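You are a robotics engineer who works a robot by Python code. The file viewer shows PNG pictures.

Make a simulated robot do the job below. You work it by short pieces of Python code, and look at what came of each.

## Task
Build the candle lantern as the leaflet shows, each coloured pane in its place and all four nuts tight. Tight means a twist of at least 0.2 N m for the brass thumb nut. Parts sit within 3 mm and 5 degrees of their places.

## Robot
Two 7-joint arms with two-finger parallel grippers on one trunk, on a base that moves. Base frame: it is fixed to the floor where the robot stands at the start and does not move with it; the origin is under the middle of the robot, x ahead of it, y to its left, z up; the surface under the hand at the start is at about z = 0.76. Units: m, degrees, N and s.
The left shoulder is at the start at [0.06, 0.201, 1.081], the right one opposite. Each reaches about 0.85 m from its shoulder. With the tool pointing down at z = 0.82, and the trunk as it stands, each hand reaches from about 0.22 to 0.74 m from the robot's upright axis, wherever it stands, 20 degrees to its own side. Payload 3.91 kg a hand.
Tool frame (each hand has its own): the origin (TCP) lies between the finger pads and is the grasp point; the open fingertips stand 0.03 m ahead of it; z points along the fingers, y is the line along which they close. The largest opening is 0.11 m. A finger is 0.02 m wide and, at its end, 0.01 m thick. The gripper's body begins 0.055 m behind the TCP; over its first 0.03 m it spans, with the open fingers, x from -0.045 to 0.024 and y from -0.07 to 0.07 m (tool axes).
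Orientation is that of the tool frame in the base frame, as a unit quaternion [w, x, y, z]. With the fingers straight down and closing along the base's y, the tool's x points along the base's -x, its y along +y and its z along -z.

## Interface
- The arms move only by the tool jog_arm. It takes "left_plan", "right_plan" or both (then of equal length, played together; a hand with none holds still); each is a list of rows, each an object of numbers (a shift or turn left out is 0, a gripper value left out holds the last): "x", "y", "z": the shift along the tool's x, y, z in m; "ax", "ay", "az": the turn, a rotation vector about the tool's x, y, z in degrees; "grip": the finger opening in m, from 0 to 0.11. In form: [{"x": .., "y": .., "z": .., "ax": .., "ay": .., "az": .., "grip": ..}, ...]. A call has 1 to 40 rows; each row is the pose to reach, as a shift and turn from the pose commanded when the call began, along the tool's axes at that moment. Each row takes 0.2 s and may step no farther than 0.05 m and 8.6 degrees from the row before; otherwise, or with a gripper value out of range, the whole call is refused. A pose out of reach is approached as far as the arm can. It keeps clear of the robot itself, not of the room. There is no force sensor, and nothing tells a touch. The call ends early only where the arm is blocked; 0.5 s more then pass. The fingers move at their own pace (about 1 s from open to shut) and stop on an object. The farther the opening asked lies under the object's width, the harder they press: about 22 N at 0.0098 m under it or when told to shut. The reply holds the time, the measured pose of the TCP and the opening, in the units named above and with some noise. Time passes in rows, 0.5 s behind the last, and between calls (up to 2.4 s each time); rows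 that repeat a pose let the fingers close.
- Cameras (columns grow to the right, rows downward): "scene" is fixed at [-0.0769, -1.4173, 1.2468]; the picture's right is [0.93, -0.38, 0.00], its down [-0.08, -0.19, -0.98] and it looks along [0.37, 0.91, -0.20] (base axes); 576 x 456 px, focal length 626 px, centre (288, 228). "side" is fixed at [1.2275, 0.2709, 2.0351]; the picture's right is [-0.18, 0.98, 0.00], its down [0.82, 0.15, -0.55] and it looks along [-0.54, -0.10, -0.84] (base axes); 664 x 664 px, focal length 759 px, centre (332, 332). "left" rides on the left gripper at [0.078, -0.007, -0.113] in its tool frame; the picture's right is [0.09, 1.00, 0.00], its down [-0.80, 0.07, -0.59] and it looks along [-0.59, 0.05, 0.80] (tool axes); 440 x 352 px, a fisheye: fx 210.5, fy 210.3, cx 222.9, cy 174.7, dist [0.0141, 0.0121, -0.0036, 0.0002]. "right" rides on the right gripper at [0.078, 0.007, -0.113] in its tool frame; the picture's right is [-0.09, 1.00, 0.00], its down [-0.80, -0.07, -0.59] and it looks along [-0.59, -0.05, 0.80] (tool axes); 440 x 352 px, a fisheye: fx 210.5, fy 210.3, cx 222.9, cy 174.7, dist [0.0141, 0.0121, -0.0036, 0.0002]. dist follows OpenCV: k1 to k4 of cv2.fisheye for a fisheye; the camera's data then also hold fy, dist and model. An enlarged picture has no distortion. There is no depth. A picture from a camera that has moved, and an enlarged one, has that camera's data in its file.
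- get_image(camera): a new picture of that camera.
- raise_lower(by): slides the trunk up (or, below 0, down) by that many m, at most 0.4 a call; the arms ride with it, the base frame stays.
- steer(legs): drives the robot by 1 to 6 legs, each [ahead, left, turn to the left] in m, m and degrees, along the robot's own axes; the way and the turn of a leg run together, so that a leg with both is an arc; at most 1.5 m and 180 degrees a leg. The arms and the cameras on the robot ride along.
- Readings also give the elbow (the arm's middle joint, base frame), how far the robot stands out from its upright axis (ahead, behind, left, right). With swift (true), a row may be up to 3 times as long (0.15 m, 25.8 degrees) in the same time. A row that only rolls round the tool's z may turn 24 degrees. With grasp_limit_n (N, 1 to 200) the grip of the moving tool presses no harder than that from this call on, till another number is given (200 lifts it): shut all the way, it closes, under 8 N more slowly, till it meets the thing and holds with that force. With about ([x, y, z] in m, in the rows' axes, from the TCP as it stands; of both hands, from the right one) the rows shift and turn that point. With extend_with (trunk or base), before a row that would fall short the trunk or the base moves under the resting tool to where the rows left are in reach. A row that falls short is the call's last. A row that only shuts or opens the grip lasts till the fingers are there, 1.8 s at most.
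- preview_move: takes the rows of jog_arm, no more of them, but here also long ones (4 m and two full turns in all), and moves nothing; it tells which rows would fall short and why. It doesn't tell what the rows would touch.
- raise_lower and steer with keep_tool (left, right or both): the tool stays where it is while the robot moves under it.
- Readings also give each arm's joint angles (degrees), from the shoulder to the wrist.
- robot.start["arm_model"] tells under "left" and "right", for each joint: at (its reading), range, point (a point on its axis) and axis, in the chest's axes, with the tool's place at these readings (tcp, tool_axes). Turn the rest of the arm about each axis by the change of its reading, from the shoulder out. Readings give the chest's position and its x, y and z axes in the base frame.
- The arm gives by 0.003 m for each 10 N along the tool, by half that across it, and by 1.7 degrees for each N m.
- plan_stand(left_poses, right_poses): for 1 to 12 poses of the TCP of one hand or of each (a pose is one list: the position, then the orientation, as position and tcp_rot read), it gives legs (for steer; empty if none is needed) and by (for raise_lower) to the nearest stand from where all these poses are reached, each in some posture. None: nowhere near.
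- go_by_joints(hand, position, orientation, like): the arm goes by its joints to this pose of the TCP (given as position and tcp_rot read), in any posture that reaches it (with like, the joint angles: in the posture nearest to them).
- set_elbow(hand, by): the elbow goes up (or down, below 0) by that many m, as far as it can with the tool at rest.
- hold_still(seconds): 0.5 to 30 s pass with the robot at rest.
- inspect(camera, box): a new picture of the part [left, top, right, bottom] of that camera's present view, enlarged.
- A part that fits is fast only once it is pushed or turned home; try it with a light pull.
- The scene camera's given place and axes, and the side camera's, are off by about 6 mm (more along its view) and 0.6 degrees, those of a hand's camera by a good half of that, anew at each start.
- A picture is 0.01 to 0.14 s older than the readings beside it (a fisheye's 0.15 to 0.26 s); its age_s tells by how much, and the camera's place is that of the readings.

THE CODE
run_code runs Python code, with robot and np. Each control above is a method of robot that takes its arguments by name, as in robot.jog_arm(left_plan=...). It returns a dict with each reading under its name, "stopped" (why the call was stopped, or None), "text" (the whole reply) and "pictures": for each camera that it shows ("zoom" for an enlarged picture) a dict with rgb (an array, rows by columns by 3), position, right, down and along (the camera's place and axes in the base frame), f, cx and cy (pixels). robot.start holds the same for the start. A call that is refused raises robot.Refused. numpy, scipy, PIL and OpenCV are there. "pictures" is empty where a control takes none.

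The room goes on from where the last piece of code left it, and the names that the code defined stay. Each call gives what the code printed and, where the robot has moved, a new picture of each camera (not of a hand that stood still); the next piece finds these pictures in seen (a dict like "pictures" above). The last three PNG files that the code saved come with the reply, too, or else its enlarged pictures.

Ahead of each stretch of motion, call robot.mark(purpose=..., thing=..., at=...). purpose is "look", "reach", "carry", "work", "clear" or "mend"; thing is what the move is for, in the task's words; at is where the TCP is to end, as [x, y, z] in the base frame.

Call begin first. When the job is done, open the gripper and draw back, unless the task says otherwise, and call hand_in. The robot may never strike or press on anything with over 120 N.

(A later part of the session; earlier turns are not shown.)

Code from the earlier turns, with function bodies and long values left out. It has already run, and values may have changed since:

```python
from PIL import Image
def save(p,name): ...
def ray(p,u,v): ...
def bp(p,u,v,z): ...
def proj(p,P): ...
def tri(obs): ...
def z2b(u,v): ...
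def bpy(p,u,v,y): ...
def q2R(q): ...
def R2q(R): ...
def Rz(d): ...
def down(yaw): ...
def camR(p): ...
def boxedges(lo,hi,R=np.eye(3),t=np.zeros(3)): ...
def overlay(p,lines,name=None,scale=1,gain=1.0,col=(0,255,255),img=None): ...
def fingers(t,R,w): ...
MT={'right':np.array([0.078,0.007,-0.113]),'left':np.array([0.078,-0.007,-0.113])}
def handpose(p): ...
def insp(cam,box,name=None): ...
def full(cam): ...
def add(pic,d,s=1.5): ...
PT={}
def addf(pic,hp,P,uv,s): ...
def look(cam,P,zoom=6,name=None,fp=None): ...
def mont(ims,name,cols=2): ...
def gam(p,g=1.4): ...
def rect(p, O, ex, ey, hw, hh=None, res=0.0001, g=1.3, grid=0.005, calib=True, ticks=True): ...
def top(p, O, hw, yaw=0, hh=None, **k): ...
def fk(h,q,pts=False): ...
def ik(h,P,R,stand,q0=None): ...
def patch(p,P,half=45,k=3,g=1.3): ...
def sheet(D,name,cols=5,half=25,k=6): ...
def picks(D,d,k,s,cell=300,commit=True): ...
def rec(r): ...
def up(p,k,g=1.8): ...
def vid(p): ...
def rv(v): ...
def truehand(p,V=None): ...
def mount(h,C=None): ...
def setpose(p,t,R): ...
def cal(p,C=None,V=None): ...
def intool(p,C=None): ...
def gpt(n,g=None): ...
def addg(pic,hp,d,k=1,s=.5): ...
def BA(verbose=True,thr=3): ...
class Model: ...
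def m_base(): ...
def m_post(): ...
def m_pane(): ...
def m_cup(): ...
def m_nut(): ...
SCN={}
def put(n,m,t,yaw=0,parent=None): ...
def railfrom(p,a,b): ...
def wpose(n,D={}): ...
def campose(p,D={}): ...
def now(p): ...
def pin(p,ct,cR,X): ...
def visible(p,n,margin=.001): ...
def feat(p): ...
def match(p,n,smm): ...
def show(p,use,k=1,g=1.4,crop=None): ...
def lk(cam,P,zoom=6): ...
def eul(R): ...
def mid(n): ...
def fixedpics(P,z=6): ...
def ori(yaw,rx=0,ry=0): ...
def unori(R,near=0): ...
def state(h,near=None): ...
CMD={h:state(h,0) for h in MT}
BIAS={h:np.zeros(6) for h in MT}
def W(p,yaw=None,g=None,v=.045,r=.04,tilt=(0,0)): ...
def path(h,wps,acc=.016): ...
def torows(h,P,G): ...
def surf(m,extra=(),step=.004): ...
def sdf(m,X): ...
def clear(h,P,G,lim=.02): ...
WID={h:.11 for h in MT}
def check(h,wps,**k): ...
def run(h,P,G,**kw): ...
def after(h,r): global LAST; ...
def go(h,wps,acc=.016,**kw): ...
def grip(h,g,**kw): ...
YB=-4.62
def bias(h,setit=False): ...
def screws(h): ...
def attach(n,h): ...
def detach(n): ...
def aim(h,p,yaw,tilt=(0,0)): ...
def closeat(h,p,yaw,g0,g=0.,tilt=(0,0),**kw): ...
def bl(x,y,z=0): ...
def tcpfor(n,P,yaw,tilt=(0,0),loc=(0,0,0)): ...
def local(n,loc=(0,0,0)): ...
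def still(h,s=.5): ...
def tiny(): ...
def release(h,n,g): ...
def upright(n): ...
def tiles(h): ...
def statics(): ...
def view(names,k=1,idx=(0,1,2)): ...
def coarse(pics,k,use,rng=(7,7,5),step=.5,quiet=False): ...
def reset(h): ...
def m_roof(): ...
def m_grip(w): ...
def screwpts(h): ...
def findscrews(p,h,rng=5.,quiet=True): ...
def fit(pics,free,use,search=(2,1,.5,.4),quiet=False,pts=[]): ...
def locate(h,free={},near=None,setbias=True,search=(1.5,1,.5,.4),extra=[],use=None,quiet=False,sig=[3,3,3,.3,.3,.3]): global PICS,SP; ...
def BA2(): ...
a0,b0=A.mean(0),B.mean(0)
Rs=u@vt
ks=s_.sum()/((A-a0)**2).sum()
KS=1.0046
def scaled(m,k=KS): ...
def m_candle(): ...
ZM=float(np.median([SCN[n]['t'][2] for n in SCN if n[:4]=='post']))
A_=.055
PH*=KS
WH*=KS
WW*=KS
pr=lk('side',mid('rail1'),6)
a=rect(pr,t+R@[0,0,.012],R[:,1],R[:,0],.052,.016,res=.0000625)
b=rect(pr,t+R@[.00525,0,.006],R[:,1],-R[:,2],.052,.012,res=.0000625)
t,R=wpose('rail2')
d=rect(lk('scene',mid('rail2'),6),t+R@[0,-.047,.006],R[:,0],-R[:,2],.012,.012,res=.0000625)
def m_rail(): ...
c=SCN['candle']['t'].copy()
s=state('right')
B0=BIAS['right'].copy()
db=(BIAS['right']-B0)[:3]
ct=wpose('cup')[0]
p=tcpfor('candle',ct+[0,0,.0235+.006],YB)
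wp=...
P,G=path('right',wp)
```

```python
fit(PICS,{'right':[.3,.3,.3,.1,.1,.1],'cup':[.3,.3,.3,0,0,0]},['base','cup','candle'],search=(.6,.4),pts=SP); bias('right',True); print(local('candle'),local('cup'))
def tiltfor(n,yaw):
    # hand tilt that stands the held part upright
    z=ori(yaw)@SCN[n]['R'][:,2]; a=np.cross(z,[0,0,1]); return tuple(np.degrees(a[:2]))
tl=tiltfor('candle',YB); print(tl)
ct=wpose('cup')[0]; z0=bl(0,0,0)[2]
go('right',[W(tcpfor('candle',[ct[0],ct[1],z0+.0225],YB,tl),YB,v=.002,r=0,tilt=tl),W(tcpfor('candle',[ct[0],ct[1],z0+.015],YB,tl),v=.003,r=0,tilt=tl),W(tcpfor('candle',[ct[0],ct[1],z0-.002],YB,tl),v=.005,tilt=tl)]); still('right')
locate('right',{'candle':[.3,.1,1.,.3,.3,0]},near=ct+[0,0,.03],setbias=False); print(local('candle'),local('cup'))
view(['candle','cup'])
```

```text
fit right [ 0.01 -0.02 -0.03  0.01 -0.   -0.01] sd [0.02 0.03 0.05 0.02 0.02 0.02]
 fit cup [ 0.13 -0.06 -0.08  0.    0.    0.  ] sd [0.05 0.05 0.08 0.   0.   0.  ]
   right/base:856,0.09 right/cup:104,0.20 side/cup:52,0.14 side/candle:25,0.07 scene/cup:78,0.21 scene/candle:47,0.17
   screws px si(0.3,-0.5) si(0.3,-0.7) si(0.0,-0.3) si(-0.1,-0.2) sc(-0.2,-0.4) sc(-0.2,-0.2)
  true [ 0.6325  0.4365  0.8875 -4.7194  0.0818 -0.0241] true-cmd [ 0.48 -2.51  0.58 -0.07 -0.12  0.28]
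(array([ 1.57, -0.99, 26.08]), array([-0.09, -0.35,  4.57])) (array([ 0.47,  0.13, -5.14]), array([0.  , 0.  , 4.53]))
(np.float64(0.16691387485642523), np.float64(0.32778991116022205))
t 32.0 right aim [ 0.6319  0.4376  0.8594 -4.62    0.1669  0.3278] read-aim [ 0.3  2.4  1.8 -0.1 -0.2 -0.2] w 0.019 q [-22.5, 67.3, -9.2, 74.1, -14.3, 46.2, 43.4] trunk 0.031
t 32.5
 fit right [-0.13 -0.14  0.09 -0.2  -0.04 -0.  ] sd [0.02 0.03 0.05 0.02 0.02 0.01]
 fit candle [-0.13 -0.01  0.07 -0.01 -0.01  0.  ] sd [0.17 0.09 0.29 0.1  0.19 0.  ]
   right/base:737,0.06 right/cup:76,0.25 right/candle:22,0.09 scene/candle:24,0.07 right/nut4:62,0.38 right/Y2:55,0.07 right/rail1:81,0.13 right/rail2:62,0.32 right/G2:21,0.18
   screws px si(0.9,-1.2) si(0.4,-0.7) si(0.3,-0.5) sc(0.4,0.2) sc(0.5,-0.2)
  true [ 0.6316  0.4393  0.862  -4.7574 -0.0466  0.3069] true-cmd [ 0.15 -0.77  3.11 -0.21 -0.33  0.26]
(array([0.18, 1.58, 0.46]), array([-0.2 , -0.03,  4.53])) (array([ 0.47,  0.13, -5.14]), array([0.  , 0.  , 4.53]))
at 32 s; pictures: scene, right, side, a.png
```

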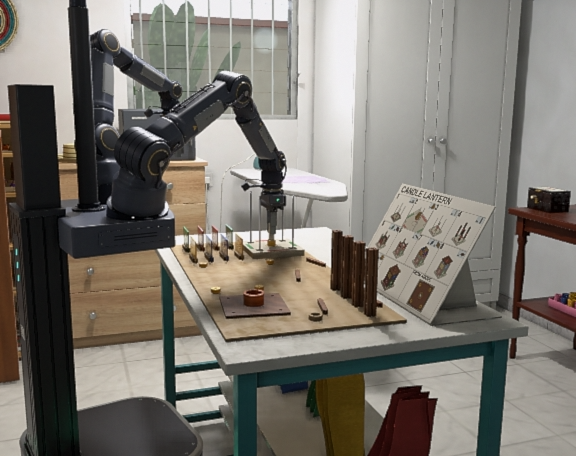

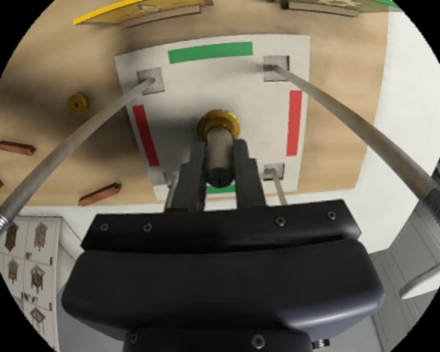

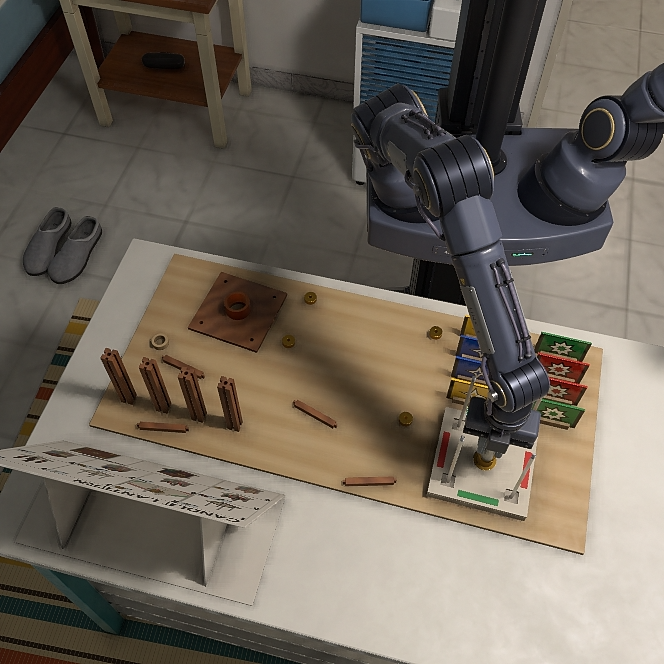

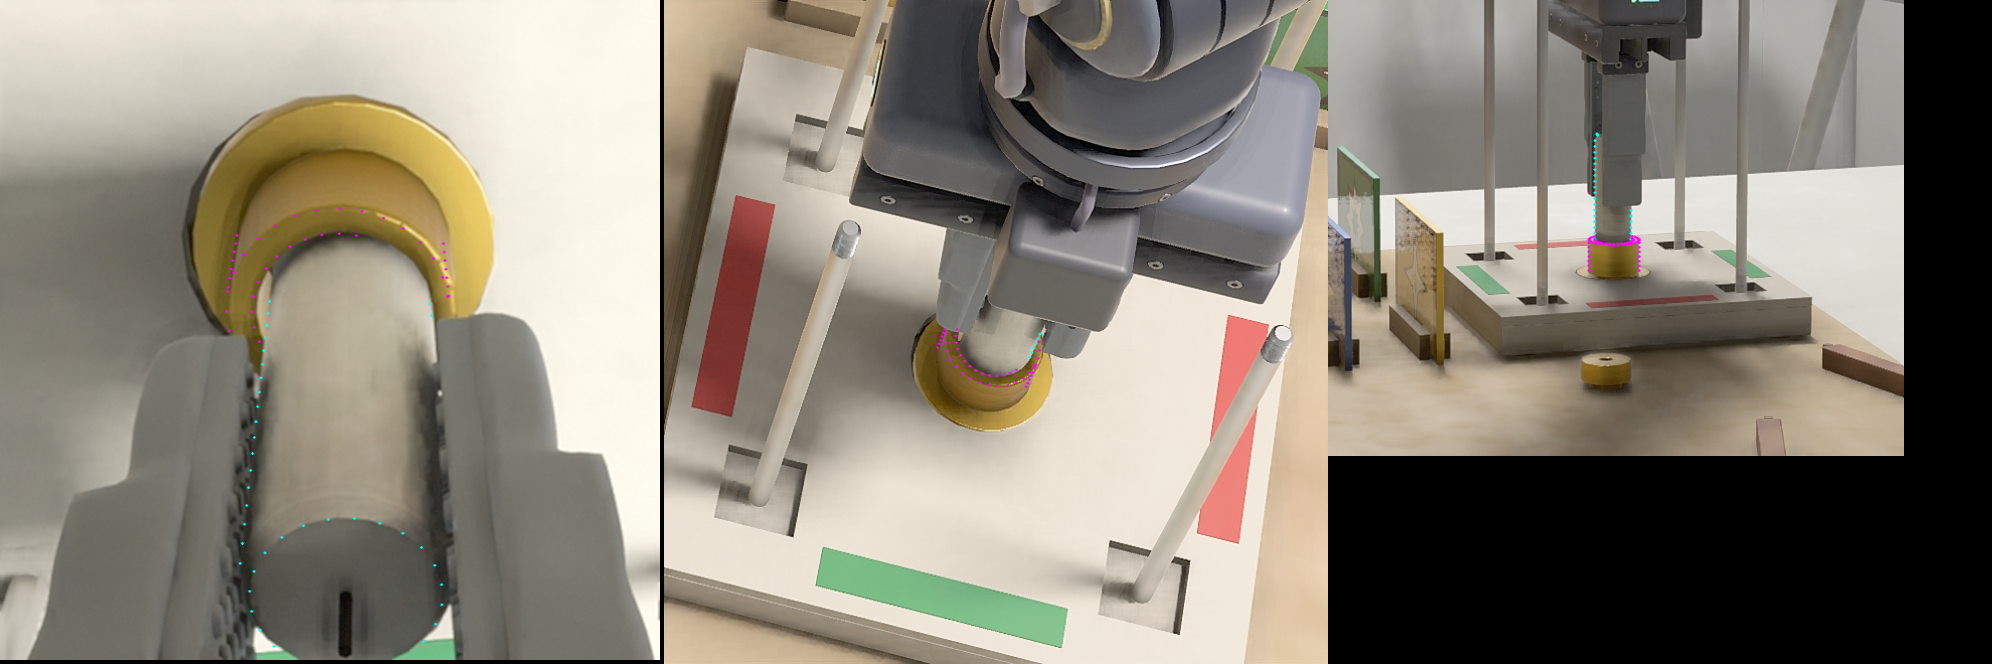

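```python
BIAS['right']=np.array([0,-.8e-3,.3e-3,-.05,-.2,.3])
robot.mark(purpose='clear',thing='candle',at=[.632,.438,1.03])
release('right','candle',.042); upright('candle')
s=state('right'); c=SCN['post4']['t'].copy(); ZG=c[2]+PH-.022
wp=[W([s[0],s[1],1.04],r=.05),W([c[0],c[1],1.02],r=.07),W([c[0],c[1],ZG+.02],r=0),W([c[0],c[1],ZG],v=.012)]
P,G=path('right',wp); print(len(P),clear('right',P,G))
robot.mark(purpose='reach',thing='post',at=[float(c[0]),float(c[1]),float(ZG)])
run('right',P,G); still('right')
locate('right'); 
fit(fixedpics(mid('candle')),{'candle':[1,1,1,1,1,0],'cup':[1,1,.1,0,0,0],'base':[1,1,0,0,0,.3]},['candle','cup','base'],search=(1,.6,.4)); print(local('candle'),local('cup'))
view(['post4','post3'])
```

```text
t 33.2 right aim [ 0.6314  0.4393  0.8591 -4.6006  0.0851  0.3519] read-aim [-0.1  1.3 -1.1 -0.1 -0.1 -0.2] w 0.0423 q [-22.5, 67.6, -9.3, 74.0, -14.4, 46.0, 43.5] trunk 0.031
20 hand-candle:11.1@0 hand-post4:9.7@16
t 37.6 right aim [ 0.6374 -0.0146  0.9056 -4.6006  0.      0.    ] read-aim [ 1.2  1.1 -0.3 -0.2  0.1 -0.2] w 0.0423 q [22.8, 42.2, -14.2, 81.2, -9.6, 46.8, -12.4] trunk 0.031
t 38.1
 fit right [-0.07  0.13 -0.11  0.13 -0.06 -0.04] sd [0.03 0.02 0.05 0.01 0.01 0.01]
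   right/post4:239,0.09 right/post1:173,0.18 right/post2:236,0.17 right/post3:403,0.22 right/rail3:25,0.46 right/rail4:143,0.22 right/rail2:182,0.29 right/rail1:131,0.16
   screws px si(0.3,-0.8) si(0.1,-0.6) si(0.2,-0.2) sc(0.5,1.3) sc(0.7,1.0) sc(-0.5,0.1) sc(-0.3,0.2)
  true [ 0.6377 -0.0144  0.9069 -4.7342  0.133  -0.0358] true-cmd [ 0.28 -0.58  1.54 -0.18 -0.07  0.26]
 fit candle [ 0.02  0.33 -0.81  0.34  0.    0.  ] sd [0.23 0.18 0.13 0.2  0.26 0.  ]
 fit cup [-0.08  0.58  0.03  0.    0.    0.  ] sd [0.08 0.07 0.08 0.   0.   0.  ]
 fit base [ 0.01  0.04  0.    0.    0.   -0.  ] sd [0.02 0.01 0.   0.   0.   0.01]
   side/candle:51,0.13 side/cup:52,0.14 side/base:732,0.05 scene/candle:58,0.14 scene/cup:54,0.27 scene/base:696,0.17
(array([ 0.16,  1.87, -0.35]), array([0.34, 0.  , 4.53])) (array([ 0.33,  0.67, -5.11]), array([0.  , 0.  , 4.53]))
at 38 s; pictures: scene, right, side, a.png
```

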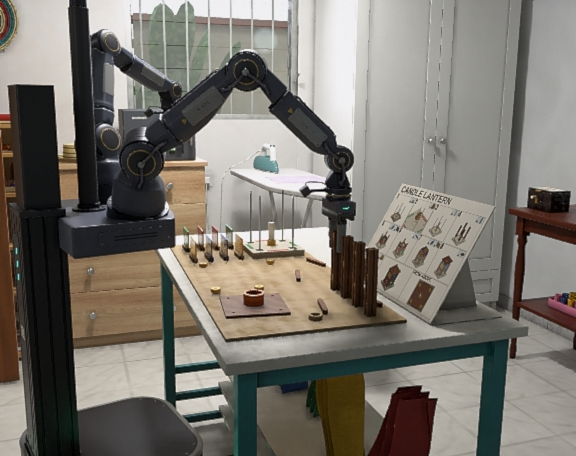

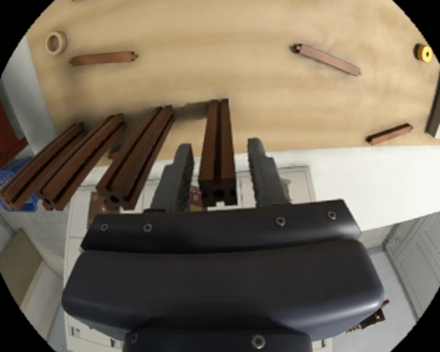

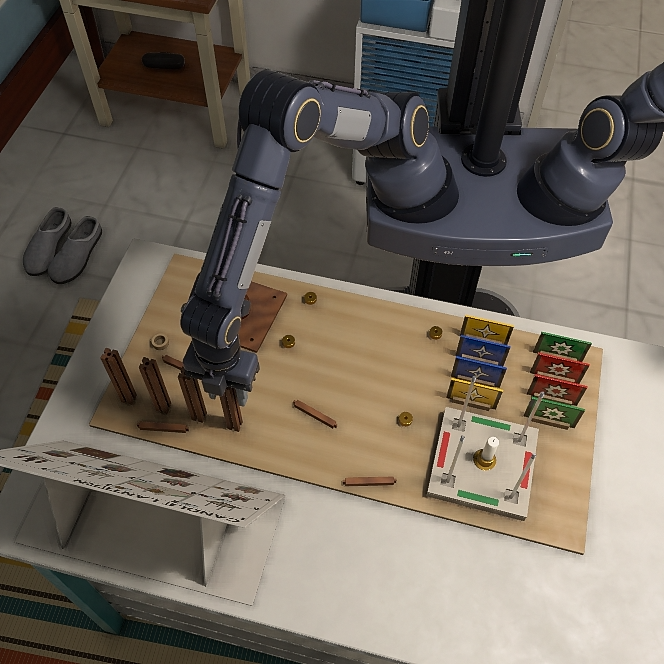

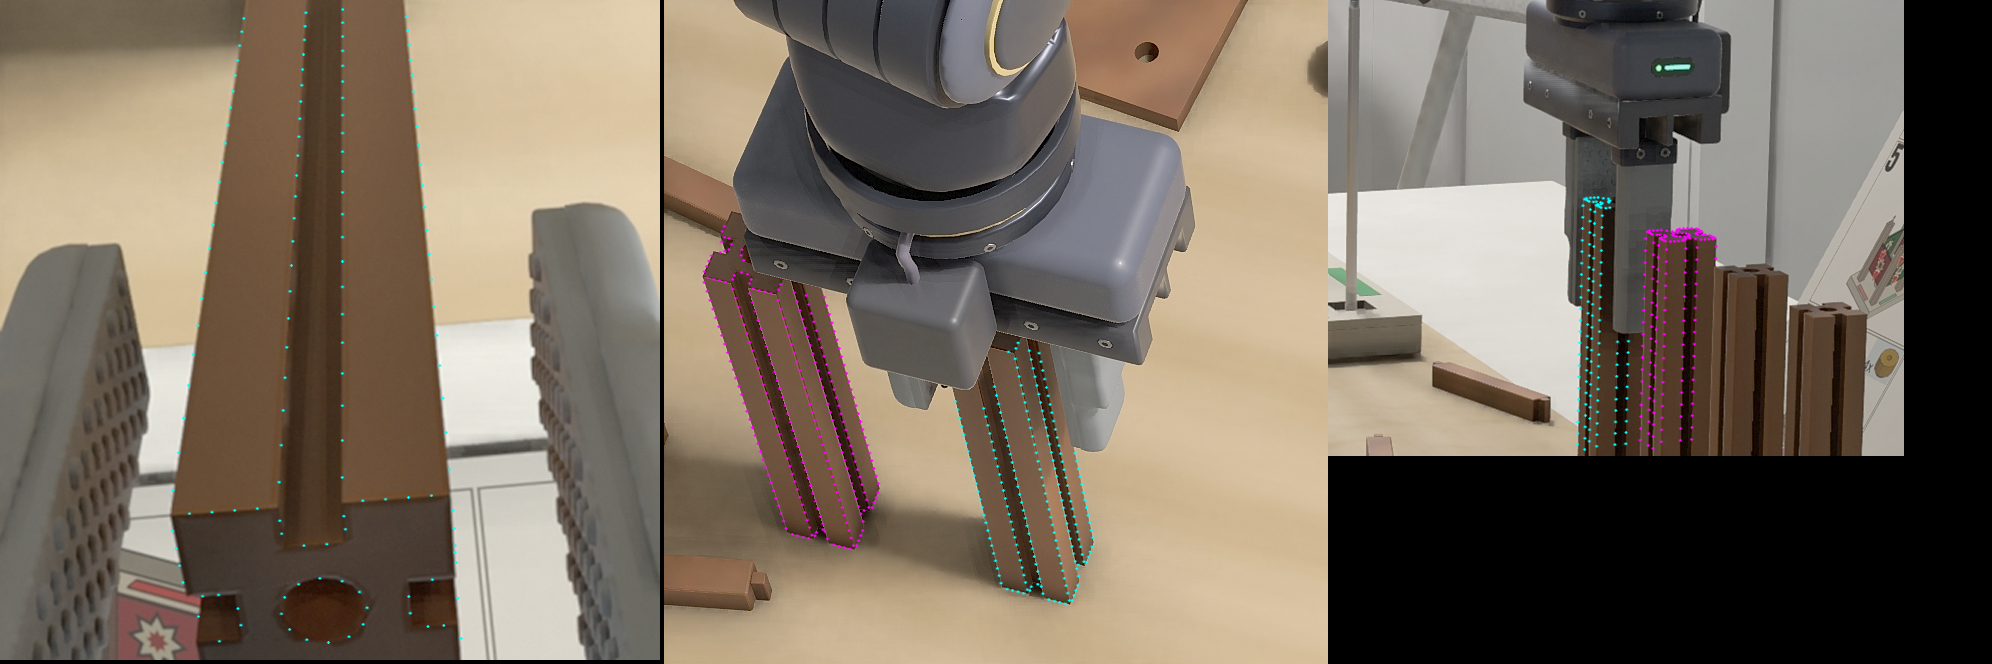

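```python
grip('right',0.)
locate('right',{'post4':[.5,.5,.1,.3,.3,.3]},extra=fixedpics(SCN['post4']['t']+[0,0,.04]))
attach('post4','right'); print(SCN['post4']['t'],eul(SCN['post4']['R']))
RODS={'A':(-1,-1),'B':(-1,1),'C':(1,-1),'D':(1,1)}; ZT=.1729
def rod(k,z=ZT): return bl(RODS[k][0]*A_,RODS[k][1]*A_,z)
def yawfor(n,want,tol=90):
    # hand yaw near its present one that gives the held part the yaw 'want' (mod tol)
    y=state(SCN[n]['parent'])[3]; d=want-eul(wpose(n)[1])[2]; return y+(d+tol/2)%tol-tol/2
n='post4'; yw=yawfor(n,-4.59); tl=tiltfor(n,yw); s=state('right'); p=tcpfor(n,rod('D',ZT+.006),yw,tl); print(yw,tl,p)
wp=[W(s[:3]+[0,0,.06],v=.03,r=.03),W([.645,.17,p[2]+.014],yw,r=.1,tilt=tl),W(p+[0,0,.014],r=.012,tilt=tl),W(p,v=.006,tilt=tl)]
P,G=path('right',wp); print(len(P),clear('right',P,G)); print(robot.preview_move(right_plan=torows('right',P,G))['text']); tiny()
```

```text
t 39.8 right aim [ 0.6377 -0.0144  0.9069 -4.7342  0.133  -0.0358] read-aim [ 0.2  1.7  1.  -0.1 -0.1 -0.1] w 0.0216 q [22.6, 42.2, -14.4, 81.1, -9.7, 46.9, -12.2] trunk 0.031
 fit right [-0.34 -0.32 -0.34 -0.15  0.04  0.07] sd [0.03 0.04 0.06 0.02 0.02 0.01]
 fit post4 [ 0.01  0.35  0.11 -0.12  0.08  0.12] sd [0.06 0.04 0.07 0.03 0.04 0.09]
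   right/post4:222,0.08 side/post4:326,0.05 scene/post4:285,0.17 right/post1:175,0.19 right/post2:240,0.16 right/post3:405,0.22 right/rail3:23,0.39 right/rail4:147,0.21 right/rail2:183,0.26 right/rail1:131,0.16
   screws px si(0.4,-1.0) si(0.1,-0.7) si(0.1,-0.2) sc(0.5,1.0) sc(0.7,0.8)
  true [ 0.6378 -0.0142  0.9073 -4.7477 -0.017   0.0195] true-cmd [ 0.46 -0.37  1.95 -0.2  -0.22  0.32]
[ 0.0004 -0.0001  0.1379] [179.9   -0.05 179.76]
-4.827700306817519 (np.float64(0.10016005826480297), np.float64(-0.059528590013050074)) [0.6905 0.4879 1.1091]
19 post4-mat:2.7@0 post4-base:6.6@18
every row is in reach
at 40 s; pictures: scene, right, side, a.png
```

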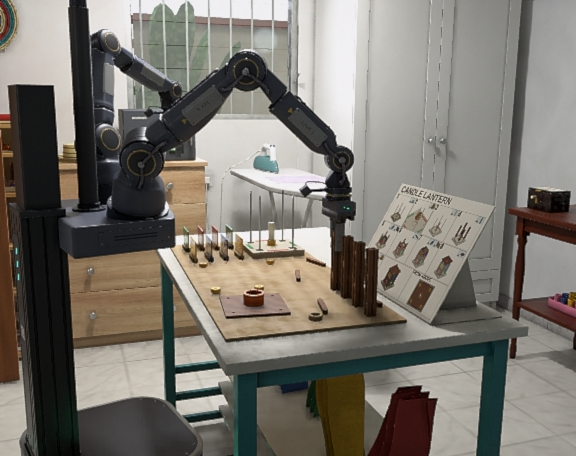

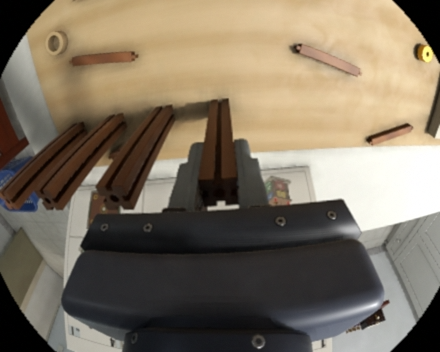

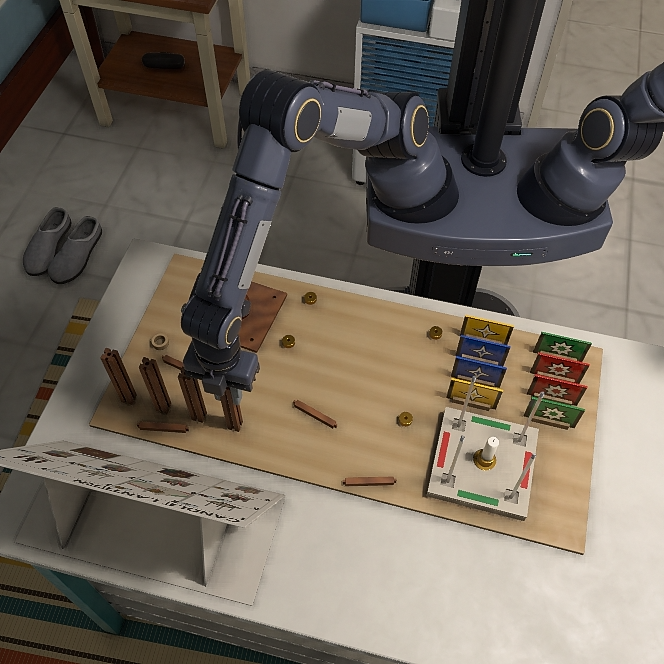

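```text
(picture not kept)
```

```python
robot.mark(purpose='carry',thing='post',at=[float(p[0]),float(p[1]),.925])
run('right',P,G); still('right')
locate('right',{n:[.3,.1,.3,.2,.1,.3]},near=rod('D',ZT+.01)); print(local(n))
still('right',1.0)
locate('right',{n:[.3,.1,.3,.2,.1,.3]},near=rod('D',ZT+.01)); print(local(n))
view([n,'base'])
```

```text
t 44.6 right aim [ 0.6905  0.4879  1.1091 -4.8277  0.1002 -0.0595] read-aim [-1.5 -0.4 -1.2  0.   0.1 -0.3] w 0.0216 q [-28.3, 62.8, -7.4, 35.8, -11.5, 89.5, 39.5] trunk 0.031
t 45.1
 fit right [ 0.13  0.09  0.03  0.09 -0.15 -0.06] sd [0.05 0.03 0.08 0.01 0.01 0.01]
 fit post4 [ 0.15 -0.06 -0.36 -0.04 -0.03  0.52] sd [0.07 0.04 0.12 0.03 0.05 0.12]
   right/base:1290,0.13 right/post4:219,0.17 side/post4:167,0.05 scene/post4:183,0.15 right/post3:52,0.22 right/nut4:59,0.30 right/Y2:63,0.15 right/cup:39,0.63 right/candle:82,0.20 right/rail1:157,0.35 right/rail2:137,0.18 right/rail3:89,0.28 right/G2:12,0.08
   screws px si(0.1,-0.5) si(0.1,-0.5) si(-0.5,-0.1) sc(-0.3,-0.2) sc(-0.0,0.0)
  true [ 0.6894  0.487   1.1078 -4.7488  0.2259 -0.2173] true-cmd [-0.63 -1.3   0.6  -0.12 -0.09  0.16]
(array([ 54.19,  54.26, 177.91]), array([ 0.18, -0.17, -0.44]))
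t 46.1
 fit right [-0.05 -0.03  0.07 -0.03  0.02 -0.05] sd [0.05 0.03 0.08 0.01 0.01 0.01]
 fit post4 [-0.05  0.   -0.16 -0.01 -0.    0.09] sd [0.06 0.04 0.11 0.03 0.05 0.12]
   right/base:1288,0.14 right/post4:216,0.16 right/candle:84,0.19 side/post4:167,0.06 scene/post4:183,0.15 right/post3:52,0.20 right/nut4:59,0.29 right/Y2:63,0.14 right/cup:39,0.64 right/rail1:160,0.40 right/rail2:137,0.17 right/rail3:88,0.28 right/G2:12,0.12
   screws px si(0.2,-0.4) si(0.1,-0.4) si(-0.5,0.0) sc(-0.4,-0.3) sc(-0.3,-0.4)
  true [ 0.6893  0.487   1.1076 -4.7413  0.2147 -0.2129] true-cmd [-0.69 -1.26  0.42 -0.11 -0.1   0.17]
(array([ 54.17,  54.26, 177.89]), array([ 0.18, -0.17, -0.52]))
at 46 s; pictures: scene, right, side, a.png
```

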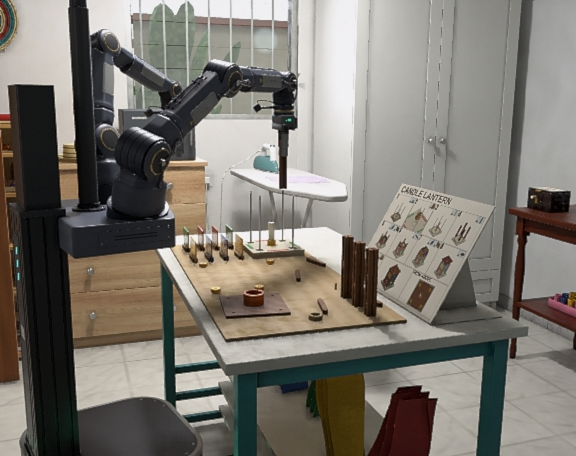

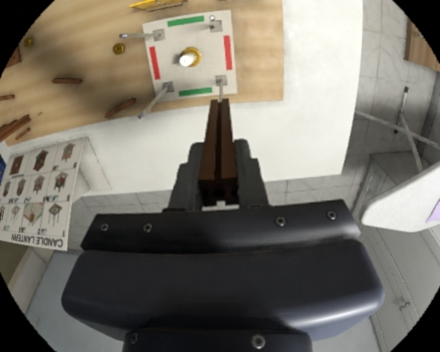

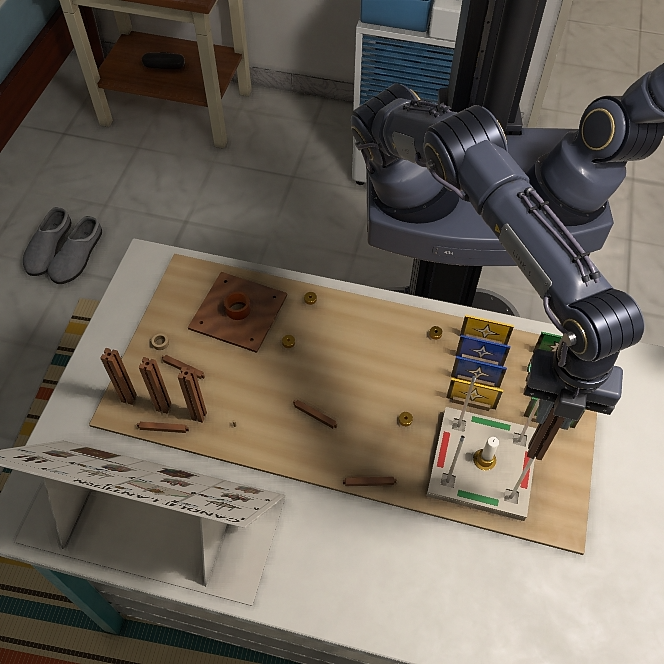

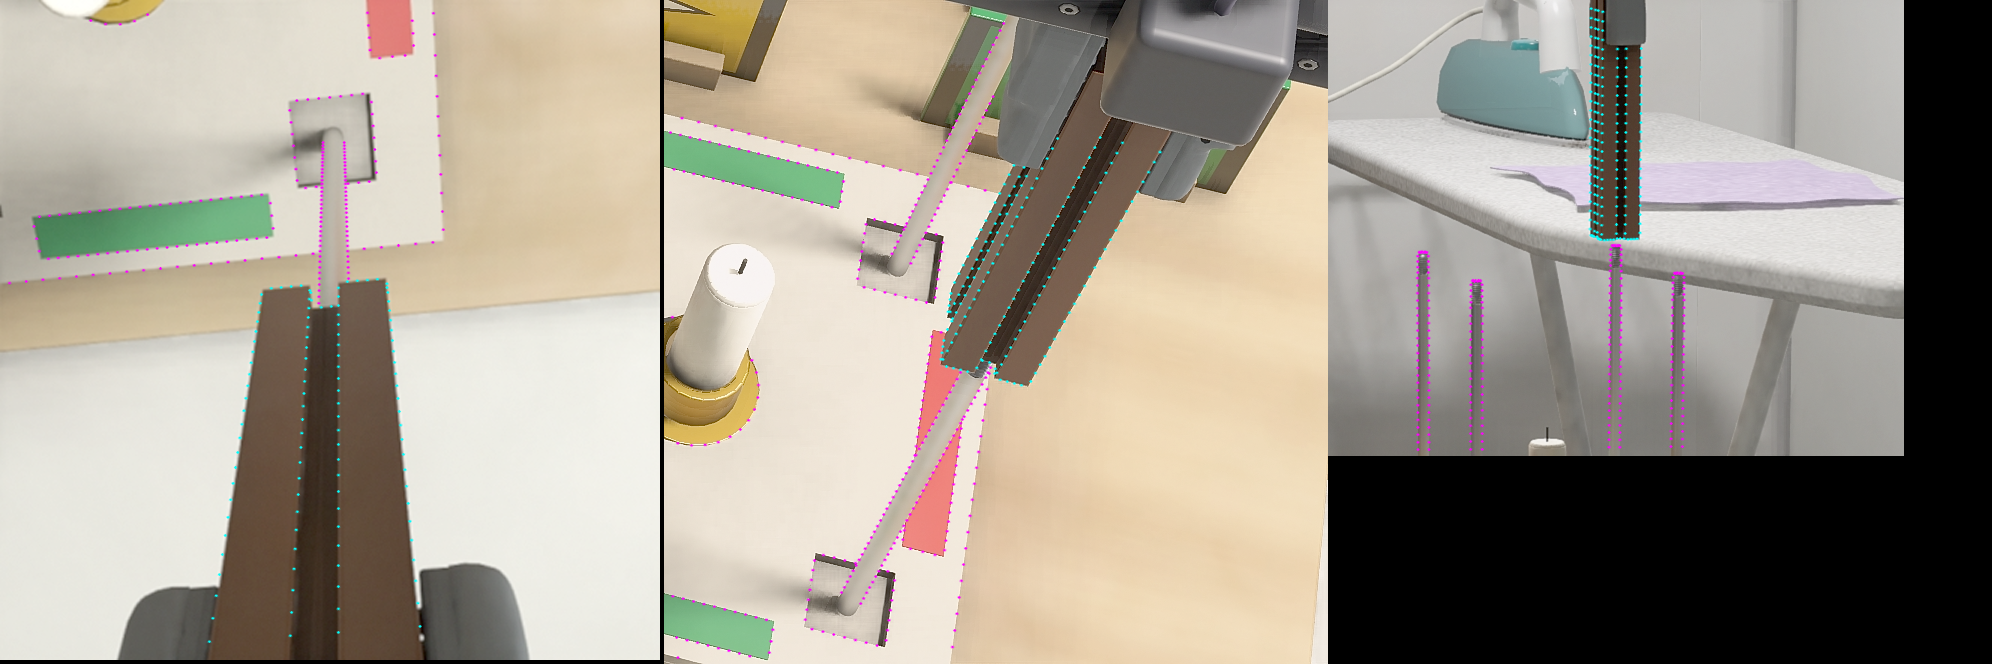

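```python
for i in range(1,5):
    m=Model(); m.cylinder(0,0,.0032,0,.014,False); put('peg%d'%i,m,[*PT['p%d'%i][:2],ZM])
yw=yawfor(n,-4.59); tl=tiltfor(n,yw); print(yw,tl)
go('right',[W(tcpfor(n,rod('D',ZT+.0015),yw,tl),yw,v=.002,tilt=tl)]); still('right')
locate('right',{n:[.2,.1,.2,.1,.1,.1]},near=rod('D',ZT+.01),use=['base',n]); print(local(n)); tiny()
```

```text
-4.2213091487949725 (np.float64(0.051426192722017844), np.float64(-0.025034778177653632))
t 47.0 right aim [ 0.6907  0.4881  1.1041 -4.2213  0.0514 -0.025 ] read-aim [ 0.8  0.2 -0.7  0.1  0.2 -0.3] w 0.0216 q [-28.1, 63.5, -7.3, 35.0, -11.6, 89.6, 39.0] trunk 0.031
t 47.5
 fit right [ 0.16  0.11  0.05  0.07 -0.14 -0.14] sd [0.05 0.03 0.08 0.01 0.01 0.02]
 fit post4 [ 0.07 -0.    0.04 -0.    0.02  0.  ] sd [0.06 0.04 0.11 0.03 0.05 0.08]
   right/base:1285,0.15 right/post4:217,0.18 side/post4:167,0.06 scene/post4:186,0.14
   screws px si(0.2,-0.6) si(0.1,-0.4) si(-0.5,0.2) sc(-0.3,-0.1) sc(-0.2,-0.2)
  true [ 0.6911  0.4883  1.1042 -4.2754  0.1483 -0.1769] true-cmd [-0.22 -1.05  0.54 -0.16 -0.01  0.01]
(array([ 55.73,  55.51, 174.48]), array([ 0.11, -0.13, -0.06]))
at 48 s; pictures: scene, right, side, a.png
```

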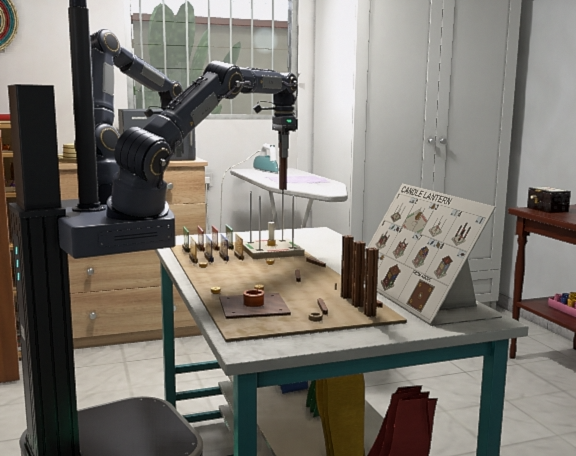

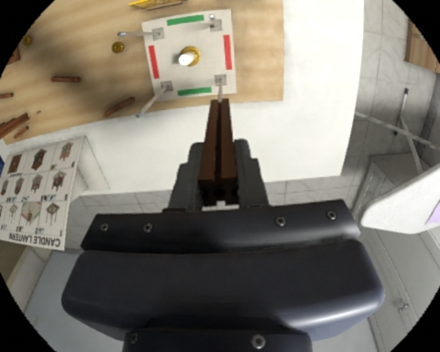

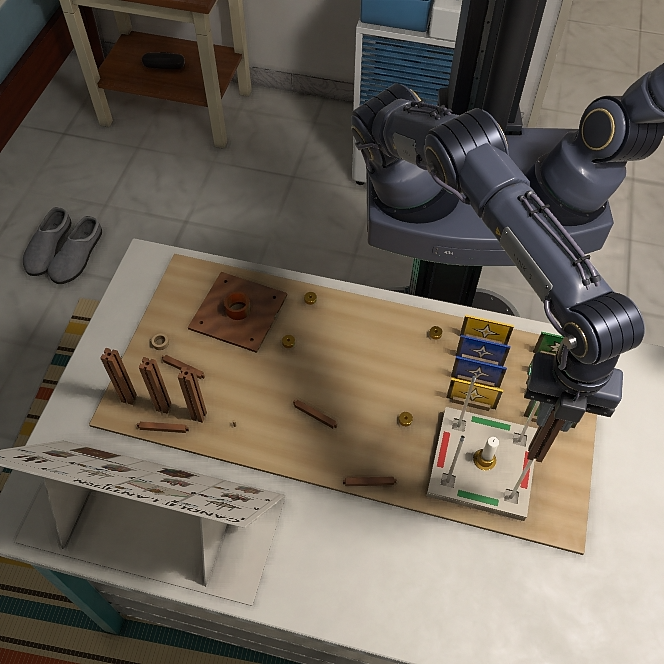

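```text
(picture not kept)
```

```python
def shift(h,legs,**kw):
    # legs: (world shift from the present command, step per row)
    s=CMD[h]+BIAS[h]; return go(h,[W(s[:3]+np.array(d),s[3],v=v,r=0,tilt=tuple(s[4:])) for d,v in legs],**kw)
def off(n,P,loc=(0,0,0)): t,R=wpose(n); return np.array(P)-(t+R@np.array(loc))
d=off(n,rod('D')); d[2]=0
shift('right',[(d*.8+[0,0,-.001],.001),(d*.8+[0,0,-.008],.0025)]); still('right')
locate('right',{n:[.2,.1,.5,.1,.1,.1]},near=rod('D',ZT+.01),use=['base',n],setbias=False); print(local(n)); tiny()
```

```text
t 49.2 right aim [ 0.6905  0.4879  1.0962 -4.2754  0.1483 -0.1769] read-aim [ 1.7  1.5 -2.4  0.1  0.1 -0.2] w 0.0216 q [-28.0, 63.4, -7.4, 36.9, -11.6, 87.9, 39.2] trunk 0.031
t 49.7
 fit right [-0.09  0.01  0.02 -0.01  0.02 -0.07] sd [0.05 0.03 0.08 0.01 0.01 0.02]
 fit post4 [-0.05  0.    0.06 -0.   -0.01 -0.  ] sd [0.06 0.04 0.13 0.03 0.05 0.08]
   right/base:1275,0.15 right/post4:220,0.15 side/post4:167,0.06 scene/post4:192,0.18
   screws px si(0.1,-0.6) si(0.2,-0.4) si(-0.4,0.1) sc(-0.4,-0.4) sc(-0.0,0.2)
  true [ 0.6902  0.4886  1.0955 -4.2782  0.1552 -0.1544] true-cmd [-0.58 -0.44 -0.18 -0.17  0.    0.04]
(array([ 54.74,  55.7 , 165.7 ]), array([ 0.12, -0.11, -0.06]))
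at 50 s; pictures: scene, right, side, a.png
```

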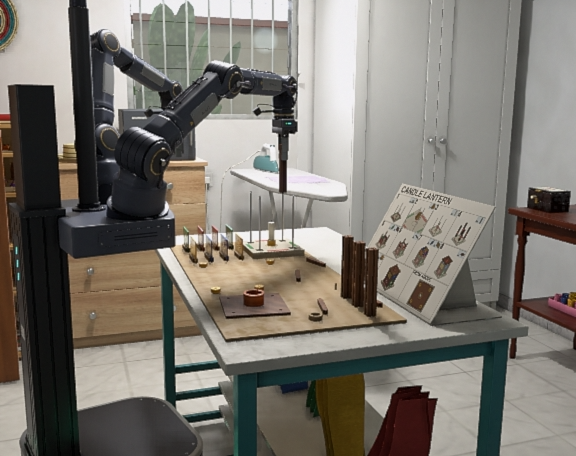

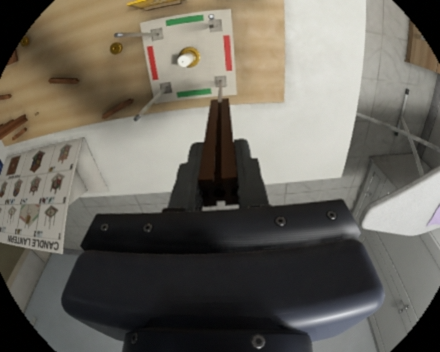

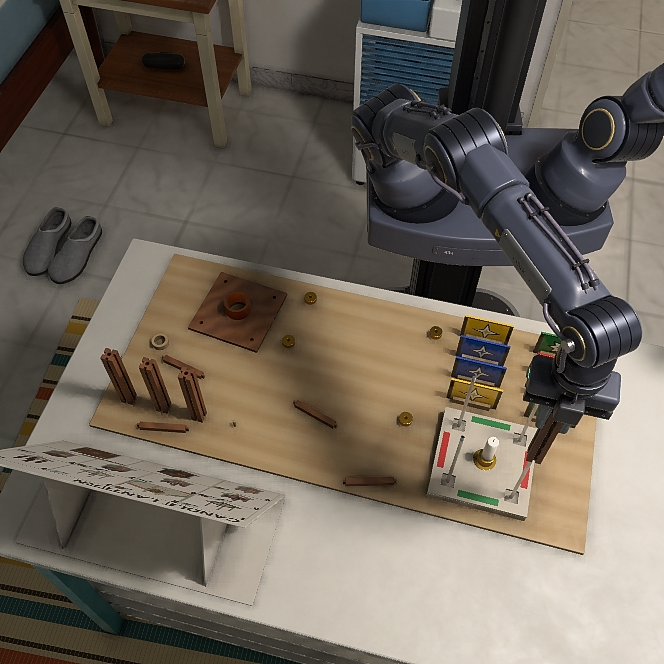

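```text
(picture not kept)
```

```python
BIAS['right'][:3]=[-.5e-3,-.7e-3,0]
s=CMD['right']+BIAS['right']; yw=s[3]; tl=tuple(s[4:])
p=tcpfor(n,rod('D',0),yw,tl)
go('right',[W(p+[0,0,.008],yw,v=.014,r=0,tilt=tl),W(p+[0,0,-.0055],v=.004,tilt=tl)]); still('right')
locate('right',{n:[.2,.1,1.,.1,.1,.1]},near=rod('D',.03),use=['base',n,'candle'],setbias=False); print(local(n))
fit(PICS[1:3],{'base':[1,1,0,0,0,.3]},['base'],search=(1,.5,.4)); print(SCN['base']['t'],eul(SCN['base']['R']))
view([n,'base'])
```

```text
t 53.1 right aim [ 0.6903  0.4879  0.9243 -4.2754  0.1483 -0.1769] read-aim [ 0.7 -1.   0.7  0.   0.2 -0.3] w 0.0216 q [-23.8, 72.4, -8.1, 50.0, -12.0, 64.9, 40.4] trunk 0.031
t 53.6
 fit right [-0.07  0.12  0.22  0.11  0.03 -0.13] sd [0.04 0.03 0.06 0.02 0.02 0.02]
 fit post4 [-0.07  0.14  0.37 -0.01  0.02 -0.03] sd [0.08 0.04 0.21 0.03 0.05 0.08]
   right/base:766,0.08 right/post4:193,0.08 side/post4:130,0.07 scene/post4:189,0.12 right/candle:99,0.31
   screws px si(0.2,-0.8) si(-0.2,-0.1) sc(-0.3,-0.5) sc(-0.3,-0.2)
  true [ 0.6906  0.4876  0.9251 -4.3127  0.2727 -0.1527] true-cmd [-0.26 -0.99  0.83 -0.2   0.12  0.04]
(array([55.25, 55.16, -5.03]), array([ 0.24, -0.08, -0.06]))
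 fit base [-0.03  0.01  0.    0.    0.   -0.02] sd [0.03 0.05 0.   0.   0.   0.03]
   side/base:139,0.06 scene/base:627,0.16
[0.631  0.4377 0.7924] [ 0.    0.   -4.61]
at 54 s; pictures: scene, right, side, a.png
```

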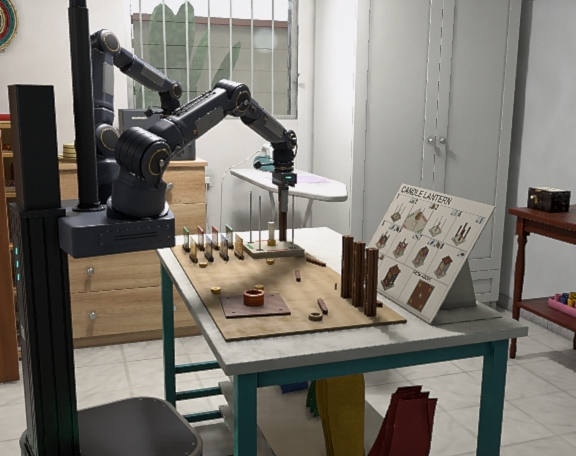

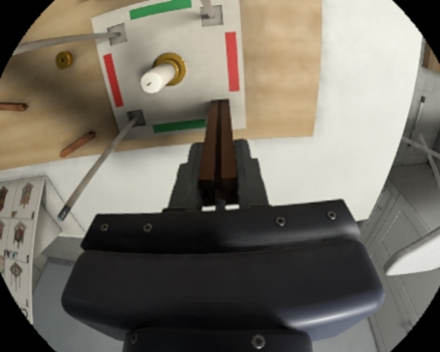

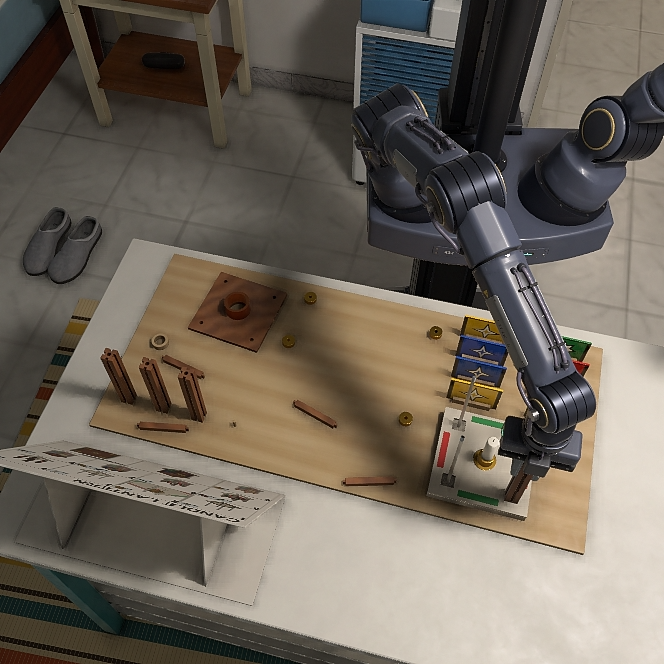

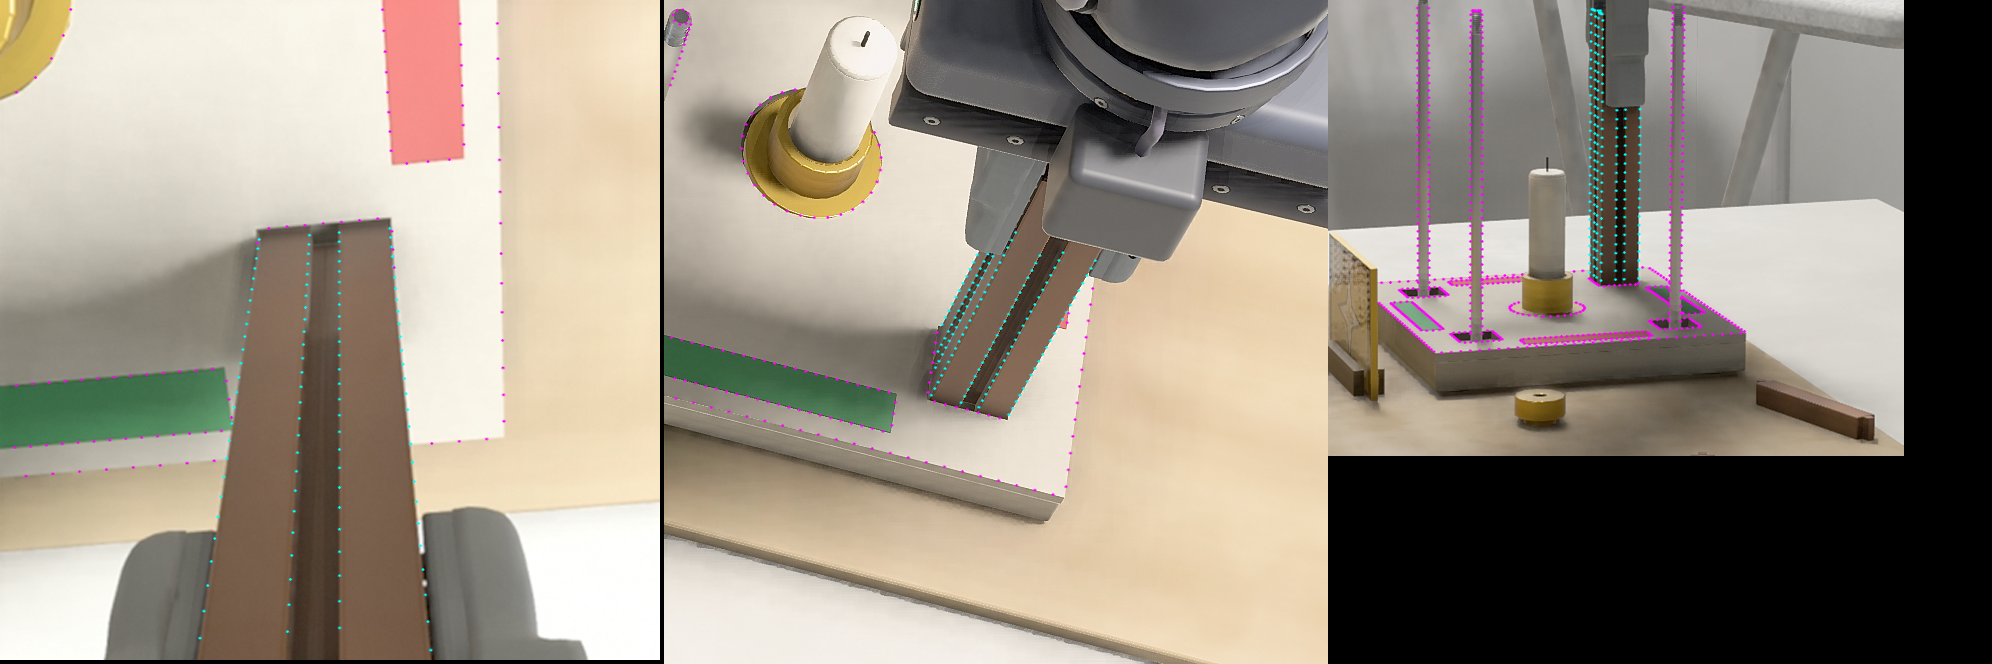

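```python
BR_L=np.array([-.45e-3,-1.0e-3,.3e-3,-.15,-.05,.12]); BR_P=np.array([.3e-3,-.3e-3,1.2e-3,-.15,-.15,.3])
def fl3(p): return [float(x) for x in p]
def fetch_post(prev,n):
    s=state('right'); robot.mark(purpose='clear',thing='post',at=fl3([s[0],s[1],1.02]))
    release('right',prev,.042); B0=BIAS['right'].copy(); BIAS['right']=BR_P.copy(); db=(BR_P-B0)[:3]
    c=SCN[n]['t'].copy(); ZG=c[2]+PH-.022
    wp=[W(np.r_[s[:2],1.035]+db,YB,r=.04),W([c[0],c[1],1.02],r=.06),W([c[0],c[1],ZG+.02],r=0),W([c[0],c[1],ZG],v=.012)]
    P,G=path('right',wp); print(len(P),clear('right',P,G))
    robot.mark(purpose='reach',thing='post',at=fl3([c[0],c[1],ZG]))
    run('right',P,G); still('right'); locate('right',quiet=True)
    e=state('right')[:2]-c[:2]; print('grasp offset mm',e*1000); assert np.linalg.norm(e)<.005
    if np.linalg.norm(e)>.0007: closeat('right',[c[0],c[1],state('right')[2]],YB,.034)
    else: grip('right',0.)
    locate('right',{n:[.5,.5,.1,.3,.3,.3]},extra=fixedpics(c+[0,0,.04]),quiet=True)
    attach(n,'right'); print('in hand',SCN[n]['t'],eul(SCN[n]['R'])); assert abs(WID['right']-.0217)<.001
def carry_post(n,k):
    yw=-4.45; tl=tiltfor(n,yw); s=state('right'); B0=BIAS['right'].copy(); BIAS['right']=BR_L.copy(); db=(BR_L-B0)[:3]
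    p=tcpfor(n,rod(k,ZT+.0045),yw,tl)
    wp=[W(s[:3]+db+[0,0,.065],v=.03,r=.03),W([(s[0]+p[0])/2,.17,p[2]+.016],yw,r=.1,tilt=tl),W(p+[0,0,.016],r=.012,tilt=tl),W(p,v=.006,tilt=tl)]
    P,G=path('right',wp); print(len(P),clear('right',P,G))
    robot.mark(purpose='carry',thing='post',at=fl3([p[0],p[1],.925]))
    run('right',P,G); still('right')
    locate('right',{n:[.3,.1,.3,.2,.1,.3]},near=rod(k,ZT+.01),use=['base',n]+[q for q in SCN if q[:4]=='post' and q!=n]); print(local(n))
fetch_post('post4','post3')
fit(fixedpics(mid('post4')),{'post4':[.5,.5,.5,.3,.3,1]},['post4'],search=(1,.5,.4),quiet=True); print('post4',local('post4'))
n='post3'; carry_post(n,'B'); view([n,'base'])
```

```text
t 54.5 right aim [ 0.6903  0.4879  0.9243 -4.2754  0.1483 -0.1769] read-aim [ 0.2 -0.7 -2.2  0.   0.1 -0.2] w 0.0417 q [-23.8, 72.4, -8.1, 50.2, -12.0, 64.8, 40.4] trunk 0.031
21 hand-base:17.5@0 hand-post4:9.3@0 hand-post3:9.6@17
t 59.8 right aim [ 0.6317 -0.0843  0.9056 -4.62    0.      0.    ] read-aim [ 0.1 -1.5 -1.7  0.4  0.2 -0.4] w 0.0417 q [31.3, 43.7, -13.4, 73.4, -7.1, 50.6, -22.4] trunk 0.031
t 60.3
  true [ 0.6318 -0.086   0.9047 -4.2832  0.2596 -0.1812] true-cmd [ 0.43 -1.95  0.31  0.19  0.11  0.12]
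grasp offset mm [ 0.1306 -1.6547]
t 61.5 right aim [ 0.6317 -0.0843  0.9047 -4.62    0.      0.    ] read-aim [ 0.1  1.2  0.4 -0.2 -0.3 -0.1] w 0.0215 q [30.4, 43.6, -14.1, 74.1, -7.6, 50.2, -21.1] trunk 0.031
  true [ 0.6314 -0.0835  0.905  -4.8181 -0.363  -0.0061] true-cmd [ 0.22 -1.09  0.63 -0.01 -0.25  0.11]
in hand [-0.     -0.0001  0.1354] [179.87  -0.13 179.58]
post4 (array([55.29, 55.25, -5.41]), array([ 0.02, -0.01,  0.02]))
21 post3-mat:2.4@0 post3-rail3:17.5@0 post3-peg3:-0.9@0 post3-base:5.1@20
t 67.0 right aim [ 0.5802  0.4968  1.1052 -4.45    0.1226 -0.1425] read-aim [ 0.3 -0.8 -1.7  0.1 -0.1 -0.2] w 0.0215 q [-35.5, 47.2, -3.7, 68.3, -14.6, 75.8, 51.6] trunk 0.031
t 67.5
 fit right [-0.1  -0.24  0.08 -0.17  0.07  0.02] sd [0.06 0.03 0.1  0.01 0.01 0.01]
 fit post3 [-0.06  0.03 -0.6  -0.1  -0.11  0.49] sd [0.07 0.04 0.14 0.03 0.06 0.12]
   right/base:1197,0.19 right/post3:212,0.15 side/post3:179,0.06 scene/post3:179,0.14 right/post2:92,0.29
   screws px si(0.1,-0.5) si(0.2,-0.4) si(-0.6,-0.1) si(-0.4,0.2) sc(-0.4,-0.6) sc(-0.2,-0.5)
  true [ 0.5801  0.4964  1.1045 -4.3432 -0.0261 -0.0909] true-cmd [-0.55 -1.41 -0.44 -0.04 -0.2   0.17]
(array([-55.1 ,  54.25, 177.27]), array([-0.06, -0.07,  0.2 ]))
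at 67 s; pictures: scene, right, side, a.png
```

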